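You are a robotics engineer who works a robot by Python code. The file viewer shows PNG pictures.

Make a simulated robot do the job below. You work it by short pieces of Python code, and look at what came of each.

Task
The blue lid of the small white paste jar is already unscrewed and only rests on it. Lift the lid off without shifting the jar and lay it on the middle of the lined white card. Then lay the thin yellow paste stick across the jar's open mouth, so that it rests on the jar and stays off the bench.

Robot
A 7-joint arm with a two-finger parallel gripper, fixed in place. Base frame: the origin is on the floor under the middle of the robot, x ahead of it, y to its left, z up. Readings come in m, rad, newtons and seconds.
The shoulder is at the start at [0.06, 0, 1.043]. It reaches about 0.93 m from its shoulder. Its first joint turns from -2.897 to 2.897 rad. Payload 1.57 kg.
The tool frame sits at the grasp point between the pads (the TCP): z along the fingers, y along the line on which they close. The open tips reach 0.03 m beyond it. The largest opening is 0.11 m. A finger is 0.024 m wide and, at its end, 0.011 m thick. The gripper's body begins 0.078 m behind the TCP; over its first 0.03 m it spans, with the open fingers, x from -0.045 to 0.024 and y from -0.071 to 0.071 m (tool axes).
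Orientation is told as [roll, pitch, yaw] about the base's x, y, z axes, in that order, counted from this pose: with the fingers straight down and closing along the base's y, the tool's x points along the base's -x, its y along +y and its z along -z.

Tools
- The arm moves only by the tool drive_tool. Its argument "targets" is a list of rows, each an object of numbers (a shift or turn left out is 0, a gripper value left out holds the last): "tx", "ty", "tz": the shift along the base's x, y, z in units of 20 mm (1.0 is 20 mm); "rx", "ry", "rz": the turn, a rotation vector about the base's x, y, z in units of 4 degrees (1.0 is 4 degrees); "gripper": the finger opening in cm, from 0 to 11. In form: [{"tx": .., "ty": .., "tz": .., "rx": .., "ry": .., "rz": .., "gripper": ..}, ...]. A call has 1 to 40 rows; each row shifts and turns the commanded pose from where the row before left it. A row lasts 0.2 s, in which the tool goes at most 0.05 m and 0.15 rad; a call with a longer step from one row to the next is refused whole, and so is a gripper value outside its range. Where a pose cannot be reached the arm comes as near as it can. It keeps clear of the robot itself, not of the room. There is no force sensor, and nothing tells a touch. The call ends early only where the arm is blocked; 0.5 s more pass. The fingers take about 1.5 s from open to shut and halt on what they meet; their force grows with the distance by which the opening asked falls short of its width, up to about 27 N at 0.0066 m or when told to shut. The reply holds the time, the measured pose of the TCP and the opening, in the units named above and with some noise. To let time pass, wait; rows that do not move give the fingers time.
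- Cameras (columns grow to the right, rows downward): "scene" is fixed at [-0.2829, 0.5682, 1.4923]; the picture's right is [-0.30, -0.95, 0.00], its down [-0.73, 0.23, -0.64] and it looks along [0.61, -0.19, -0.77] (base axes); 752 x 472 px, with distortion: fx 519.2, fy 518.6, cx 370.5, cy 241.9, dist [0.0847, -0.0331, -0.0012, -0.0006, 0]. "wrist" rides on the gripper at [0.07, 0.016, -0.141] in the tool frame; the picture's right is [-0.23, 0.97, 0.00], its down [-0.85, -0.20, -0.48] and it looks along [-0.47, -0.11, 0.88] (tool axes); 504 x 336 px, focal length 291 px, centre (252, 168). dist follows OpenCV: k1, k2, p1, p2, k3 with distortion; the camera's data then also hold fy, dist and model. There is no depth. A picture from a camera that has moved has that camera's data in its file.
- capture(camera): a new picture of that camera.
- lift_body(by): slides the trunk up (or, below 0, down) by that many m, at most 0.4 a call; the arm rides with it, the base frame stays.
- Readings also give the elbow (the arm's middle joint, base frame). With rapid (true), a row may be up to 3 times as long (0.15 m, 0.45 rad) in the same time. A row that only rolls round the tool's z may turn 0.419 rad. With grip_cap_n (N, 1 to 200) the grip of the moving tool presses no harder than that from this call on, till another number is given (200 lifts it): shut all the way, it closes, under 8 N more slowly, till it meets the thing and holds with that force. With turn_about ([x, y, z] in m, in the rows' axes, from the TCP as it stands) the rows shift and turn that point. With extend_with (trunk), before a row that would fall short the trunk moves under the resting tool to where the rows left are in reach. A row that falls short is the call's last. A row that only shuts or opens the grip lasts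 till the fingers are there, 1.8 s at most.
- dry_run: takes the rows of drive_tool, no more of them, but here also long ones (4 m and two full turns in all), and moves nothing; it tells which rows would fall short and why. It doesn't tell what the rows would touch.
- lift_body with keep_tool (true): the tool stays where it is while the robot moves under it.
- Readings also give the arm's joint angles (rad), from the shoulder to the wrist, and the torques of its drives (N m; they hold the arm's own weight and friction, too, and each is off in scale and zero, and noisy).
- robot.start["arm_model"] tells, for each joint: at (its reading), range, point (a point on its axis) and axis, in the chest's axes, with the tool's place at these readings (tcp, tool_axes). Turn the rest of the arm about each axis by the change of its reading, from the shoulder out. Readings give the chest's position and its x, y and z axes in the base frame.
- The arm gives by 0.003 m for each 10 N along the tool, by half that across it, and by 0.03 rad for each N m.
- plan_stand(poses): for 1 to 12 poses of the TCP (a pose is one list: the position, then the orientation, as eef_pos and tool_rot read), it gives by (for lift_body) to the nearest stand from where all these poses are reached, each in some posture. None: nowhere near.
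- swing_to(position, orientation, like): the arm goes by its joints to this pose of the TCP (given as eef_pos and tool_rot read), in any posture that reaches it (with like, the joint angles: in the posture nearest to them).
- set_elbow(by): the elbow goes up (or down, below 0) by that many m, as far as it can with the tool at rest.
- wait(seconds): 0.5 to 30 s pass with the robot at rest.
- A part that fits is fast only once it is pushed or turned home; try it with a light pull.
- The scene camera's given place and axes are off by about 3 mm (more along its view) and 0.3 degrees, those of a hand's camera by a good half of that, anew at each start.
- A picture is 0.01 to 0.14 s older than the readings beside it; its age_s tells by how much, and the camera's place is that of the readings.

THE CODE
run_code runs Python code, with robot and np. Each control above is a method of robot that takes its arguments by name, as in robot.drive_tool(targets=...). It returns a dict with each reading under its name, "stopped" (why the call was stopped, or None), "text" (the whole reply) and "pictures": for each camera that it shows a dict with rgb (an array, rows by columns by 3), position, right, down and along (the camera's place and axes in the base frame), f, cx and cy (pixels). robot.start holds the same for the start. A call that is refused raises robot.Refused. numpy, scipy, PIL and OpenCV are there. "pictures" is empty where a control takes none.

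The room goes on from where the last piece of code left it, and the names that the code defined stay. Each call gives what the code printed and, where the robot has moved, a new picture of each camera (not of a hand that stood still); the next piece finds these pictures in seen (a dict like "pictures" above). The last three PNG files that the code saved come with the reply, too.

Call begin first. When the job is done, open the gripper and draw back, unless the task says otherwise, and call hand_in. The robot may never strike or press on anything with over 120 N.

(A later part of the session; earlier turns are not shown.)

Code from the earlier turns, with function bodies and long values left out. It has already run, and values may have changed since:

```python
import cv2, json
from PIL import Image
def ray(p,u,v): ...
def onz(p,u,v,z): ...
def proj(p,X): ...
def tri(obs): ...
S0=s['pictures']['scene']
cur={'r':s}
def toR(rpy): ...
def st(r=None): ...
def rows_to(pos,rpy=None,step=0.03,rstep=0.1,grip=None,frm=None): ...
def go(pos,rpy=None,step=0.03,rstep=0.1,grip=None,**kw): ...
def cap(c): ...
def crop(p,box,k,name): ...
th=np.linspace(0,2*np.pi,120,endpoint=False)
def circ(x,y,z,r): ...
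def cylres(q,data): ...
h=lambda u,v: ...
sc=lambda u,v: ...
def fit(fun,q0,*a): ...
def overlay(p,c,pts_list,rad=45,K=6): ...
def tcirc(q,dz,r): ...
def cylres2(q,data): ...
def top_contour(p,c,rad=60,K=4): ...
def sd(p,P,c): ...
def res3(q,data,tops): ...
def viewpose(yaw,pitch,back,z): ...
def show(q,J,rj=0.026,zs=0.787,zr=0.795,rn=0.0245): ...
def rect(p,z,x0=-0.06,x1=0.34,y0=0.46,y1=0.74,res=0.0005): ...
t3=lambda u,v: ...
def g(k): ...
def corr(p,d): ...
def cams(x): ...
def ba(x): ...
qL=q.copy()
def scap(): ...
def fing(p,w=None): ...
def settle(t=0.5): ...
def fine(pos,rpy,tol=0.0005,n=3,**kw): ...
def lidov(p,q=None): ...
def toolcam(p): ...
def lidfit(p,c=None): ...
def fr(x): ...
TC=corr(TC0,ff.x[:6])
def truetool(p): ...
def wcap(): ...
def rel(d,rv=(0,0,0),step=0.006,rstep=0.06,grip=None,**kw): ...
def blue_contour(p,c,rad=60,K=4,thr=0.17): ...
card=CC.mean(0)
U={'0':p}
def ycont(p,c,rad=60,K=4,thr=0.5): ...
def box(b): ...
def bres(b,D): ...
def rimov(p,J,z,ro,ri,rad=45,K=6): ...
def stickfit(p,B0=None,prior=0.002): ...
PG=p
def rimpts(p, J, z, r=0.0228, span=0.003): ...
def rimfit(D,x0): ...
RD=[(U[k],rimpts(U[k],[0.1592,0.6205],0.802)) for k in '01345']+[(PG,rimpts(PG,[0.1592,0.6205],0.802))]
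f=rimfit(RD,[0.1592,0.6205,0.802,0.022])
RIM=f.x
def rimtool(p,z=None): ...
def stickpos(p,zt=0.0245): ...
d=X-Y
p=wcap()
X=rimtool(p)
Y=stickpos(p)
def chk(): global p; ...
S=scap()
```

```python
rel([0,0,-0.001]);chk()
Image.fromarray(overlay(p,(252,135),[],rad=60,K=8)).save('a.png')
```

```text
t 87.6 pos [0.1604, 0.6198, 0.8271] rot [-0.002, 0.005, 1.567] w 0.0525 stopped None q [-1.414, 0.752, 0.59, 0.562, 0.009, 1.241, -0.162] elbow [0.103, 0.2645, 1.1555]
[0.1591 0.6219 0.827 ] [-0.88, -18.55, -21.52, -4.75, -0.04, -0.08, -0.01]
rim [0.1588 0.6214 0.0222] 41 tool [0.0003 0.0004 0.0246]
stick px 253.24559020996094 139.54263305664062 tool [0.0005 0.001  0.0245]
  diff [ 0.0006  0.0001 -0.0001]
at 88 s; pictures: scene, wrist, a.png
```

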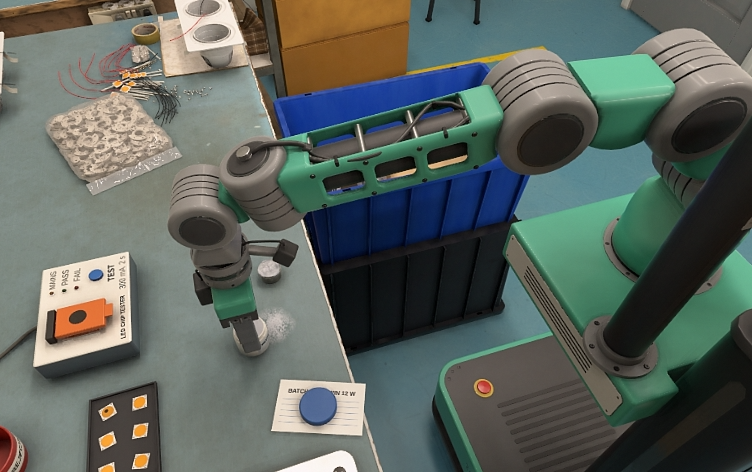

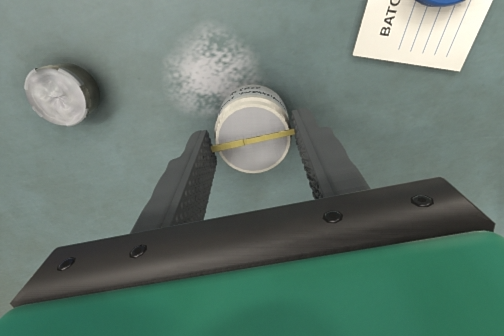

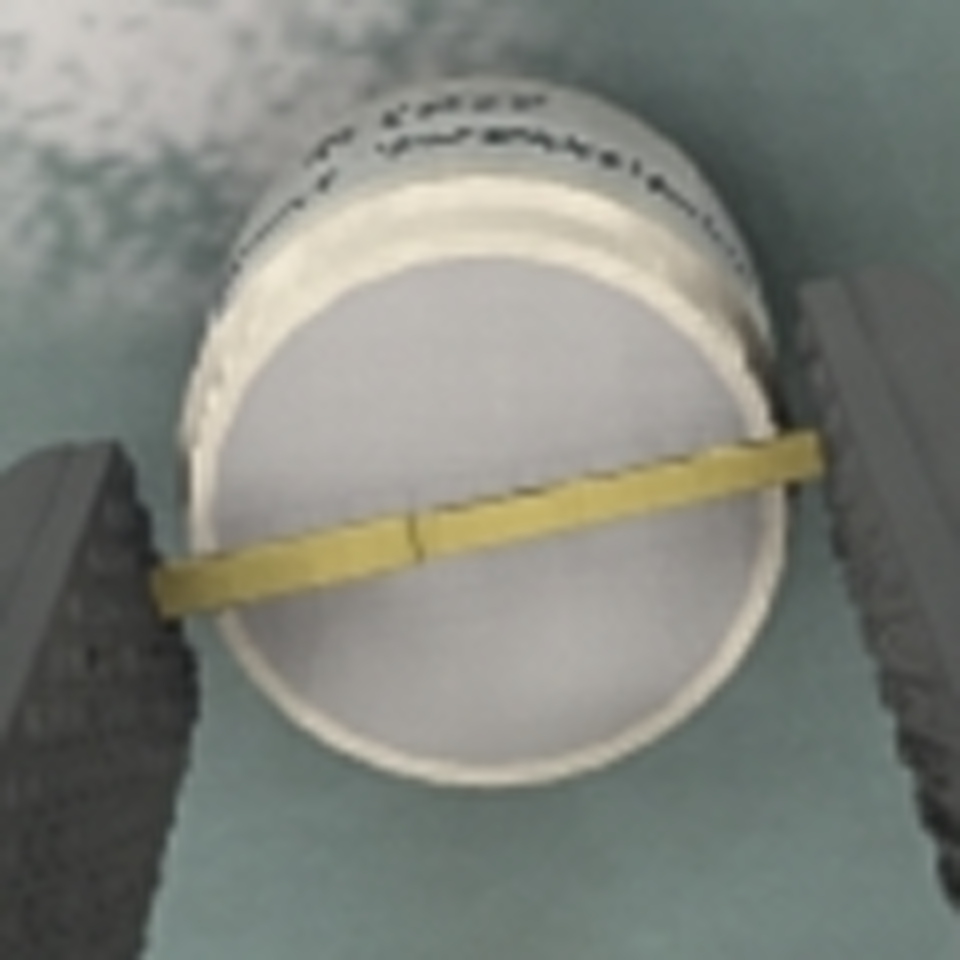

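```python
rel([0,0,-0.0008]);chk()
cur['r']=robot.drive_tool(targets=[{'gripper':5.8}]);settle();st()
chk()
Image.fromarray(overlay(p,(252,135),[],rad=60,K=8)).save('a.png')
```

```text
t 88.3 pos [0.1604, 0.6198, 0.8271] rot [-0.002, 0.005, 1.567] w 0.0525 stopped None q [-1.414, 0.752, 0.59, 0.562, 0.009, 1.241, -0.162] elbow [0.103, 0.2645, 1.1555]
[0.1591 0.6219 0.827 ] [-0.95, -17.98, -21.31, -4.88, -0.01, -0.02, 0.03]
rim [0.1589 0.6213 0.0223] 45 tool [0.0004 0.0003 0.0246]
stick px 253.005859375 139.65145874023438 tool [0.0004 0.0008 0.0245]
  diff [ 0.0005  0.0001 -0.0001]
t 89.8 pos [0.1604, 0.62, 0.8269] rot [-0.002, 0.005, 1.567] w 0.0576 stopped None q [-1.414, 0.754, 0.59, 0.562, 0.009, 1.243, -0.162] elbow [0.103, 0.2645, 1.1555]
[0.1591 0.622  0.8268] [-0.92, -18.29, -21.49, -5.1, -0.05, -0.08, 0.02]
rim [0.1588 0.6214 0.0223] 45 tool [0.0005 0.0004 0.0244]
stick px 252.62008666992188 139.6029052734375 tool [0.0005 0.0006 0.0245]
  diff [0.0002 0.     0.0001]
at 90 s; pictures: scene, wrist, a.png
```

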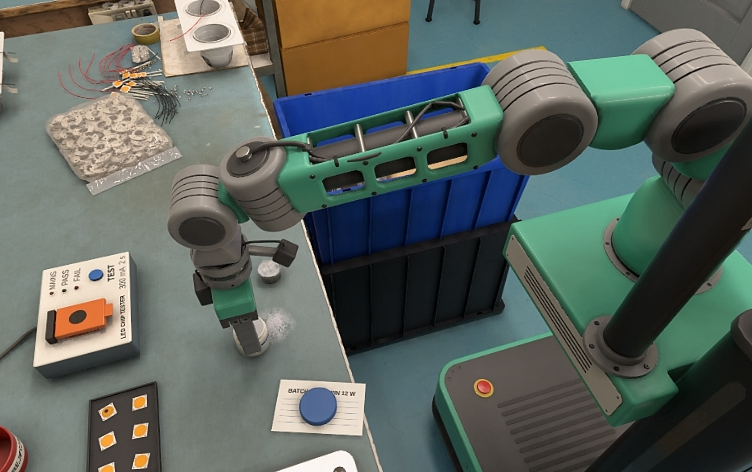

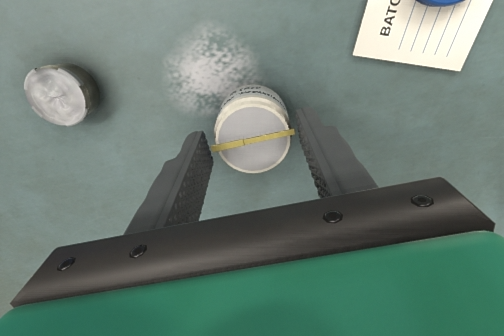

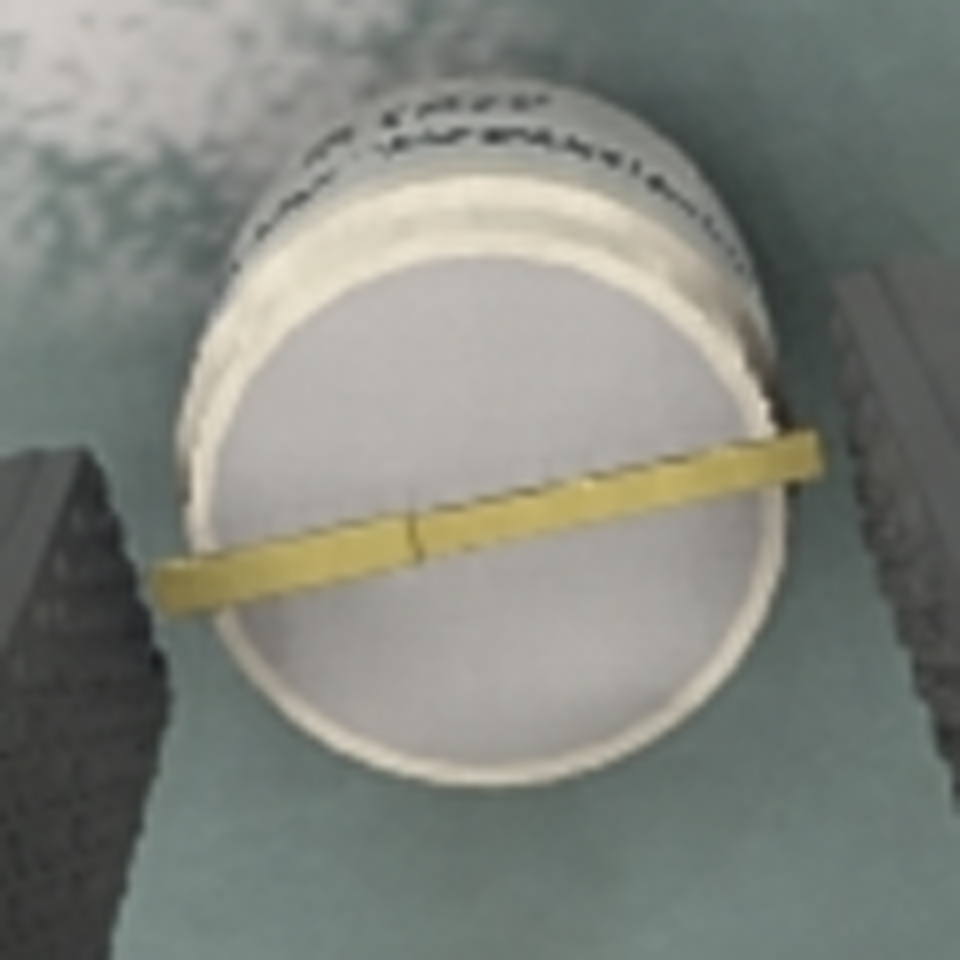

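```python
cur['r']=robot.drive_tool(targets=[{'gripper':8}]);settle()
rel([0,0,0.03],step=0.005)
rel([0,0,0.05],step=0.015,grip=11)
p=wcap()
lc=np.array([card[0],card[1],0.77])
go([0.20,0.55,0.98],[0,-0.2,1.57],step=0.025);settle(3.0)
p=wcap();S=scap()
c=blue_contour(S,proj(S,lc)[0],thr=0.25)
f=fit(lambda x:res3(np.r_[x,0.7695,qL[3:5],0,0,qL[7]],[(S,c)],[]),card[:2]);print('lid',f.x,'card',card)
a=cv2.resize(S0['rgb'][240:450,210:390],None,fx=4,fy=4,interpolation=cv2.INTER_CUBIC);b=cv2.resize(S['rgb'][240:450,210:390],None,fx=4,fy=4,interpolation=cv2.INTER_CUBIC)
Image.fromarray(np.hstack([a,b])).save('a.png')
Image.fromarray(overlay(p,proj(p,RIM[:3])[0],[],rad=45,K=8)).save('b.png')
```

```text
t 93.3 pos [0.16, 0.6195, 0.8566] rot [-0.003, 0.006, 1.566] w 0.0797 stopped None q [-1.412, 0.723, 0.567, 0.567, 0.012, 1.29, -0.166] elbow [0.1014, 0.2607, 1.1684]
t 95.1 pos [0.159, 0.6192, 0.9062] rot [-0.001, 0.008, 1.567] w 0.1097 stopped None q [-1.414, 0.689, 0.513, 0.564, 0.017, 1.381, -0.169] elbow [0.0985, 0.2538, 1.1833]
t 96.7 pos [0.2019, 0.5509, 0.9811] rot [0.0, -0.201, 1.569] w 0.1097 stopped None q [-1.276, 0.082, 0.757, 0.972, -0.14, 1.134, -0.161] elbow [0.1062, 0.1478, 1.2681]
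lid [0.0246 0.5509] card [0.0248 0.5481 0.7598]
at 100 s; pictures: scene, wrist, a.png, b.png
```

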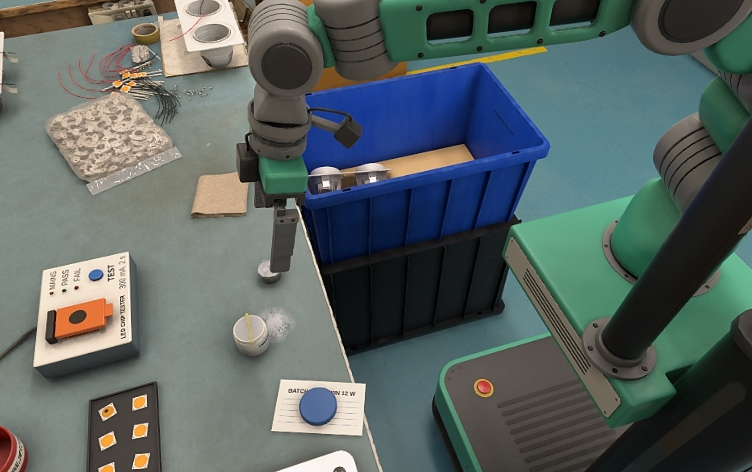

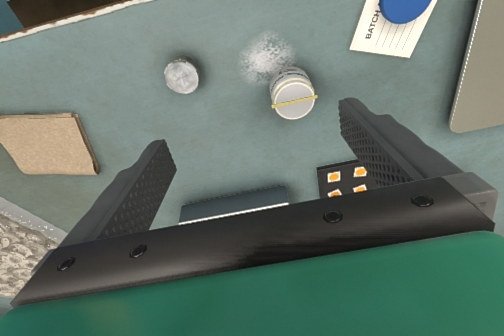

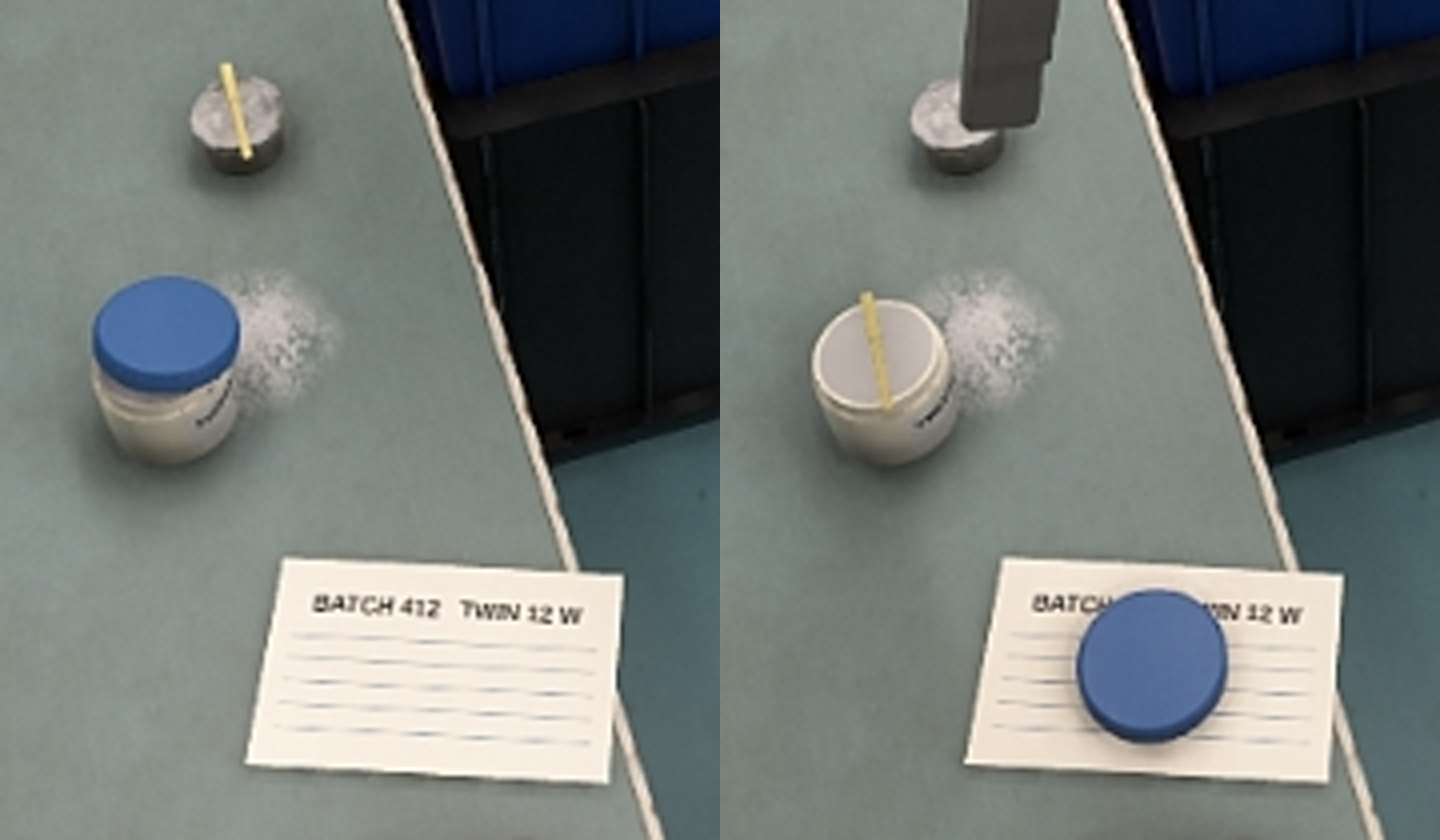

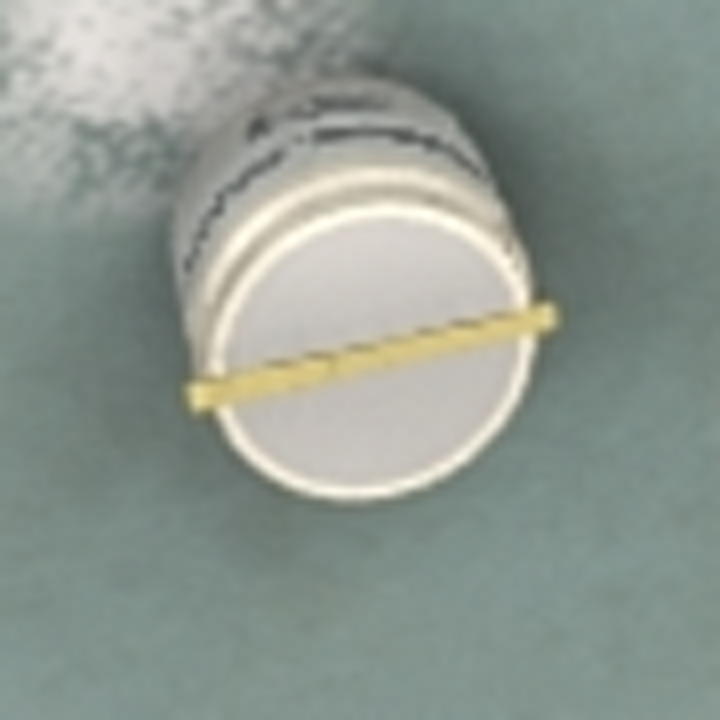

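Request:
hand_in()

```text
Handed in.
```

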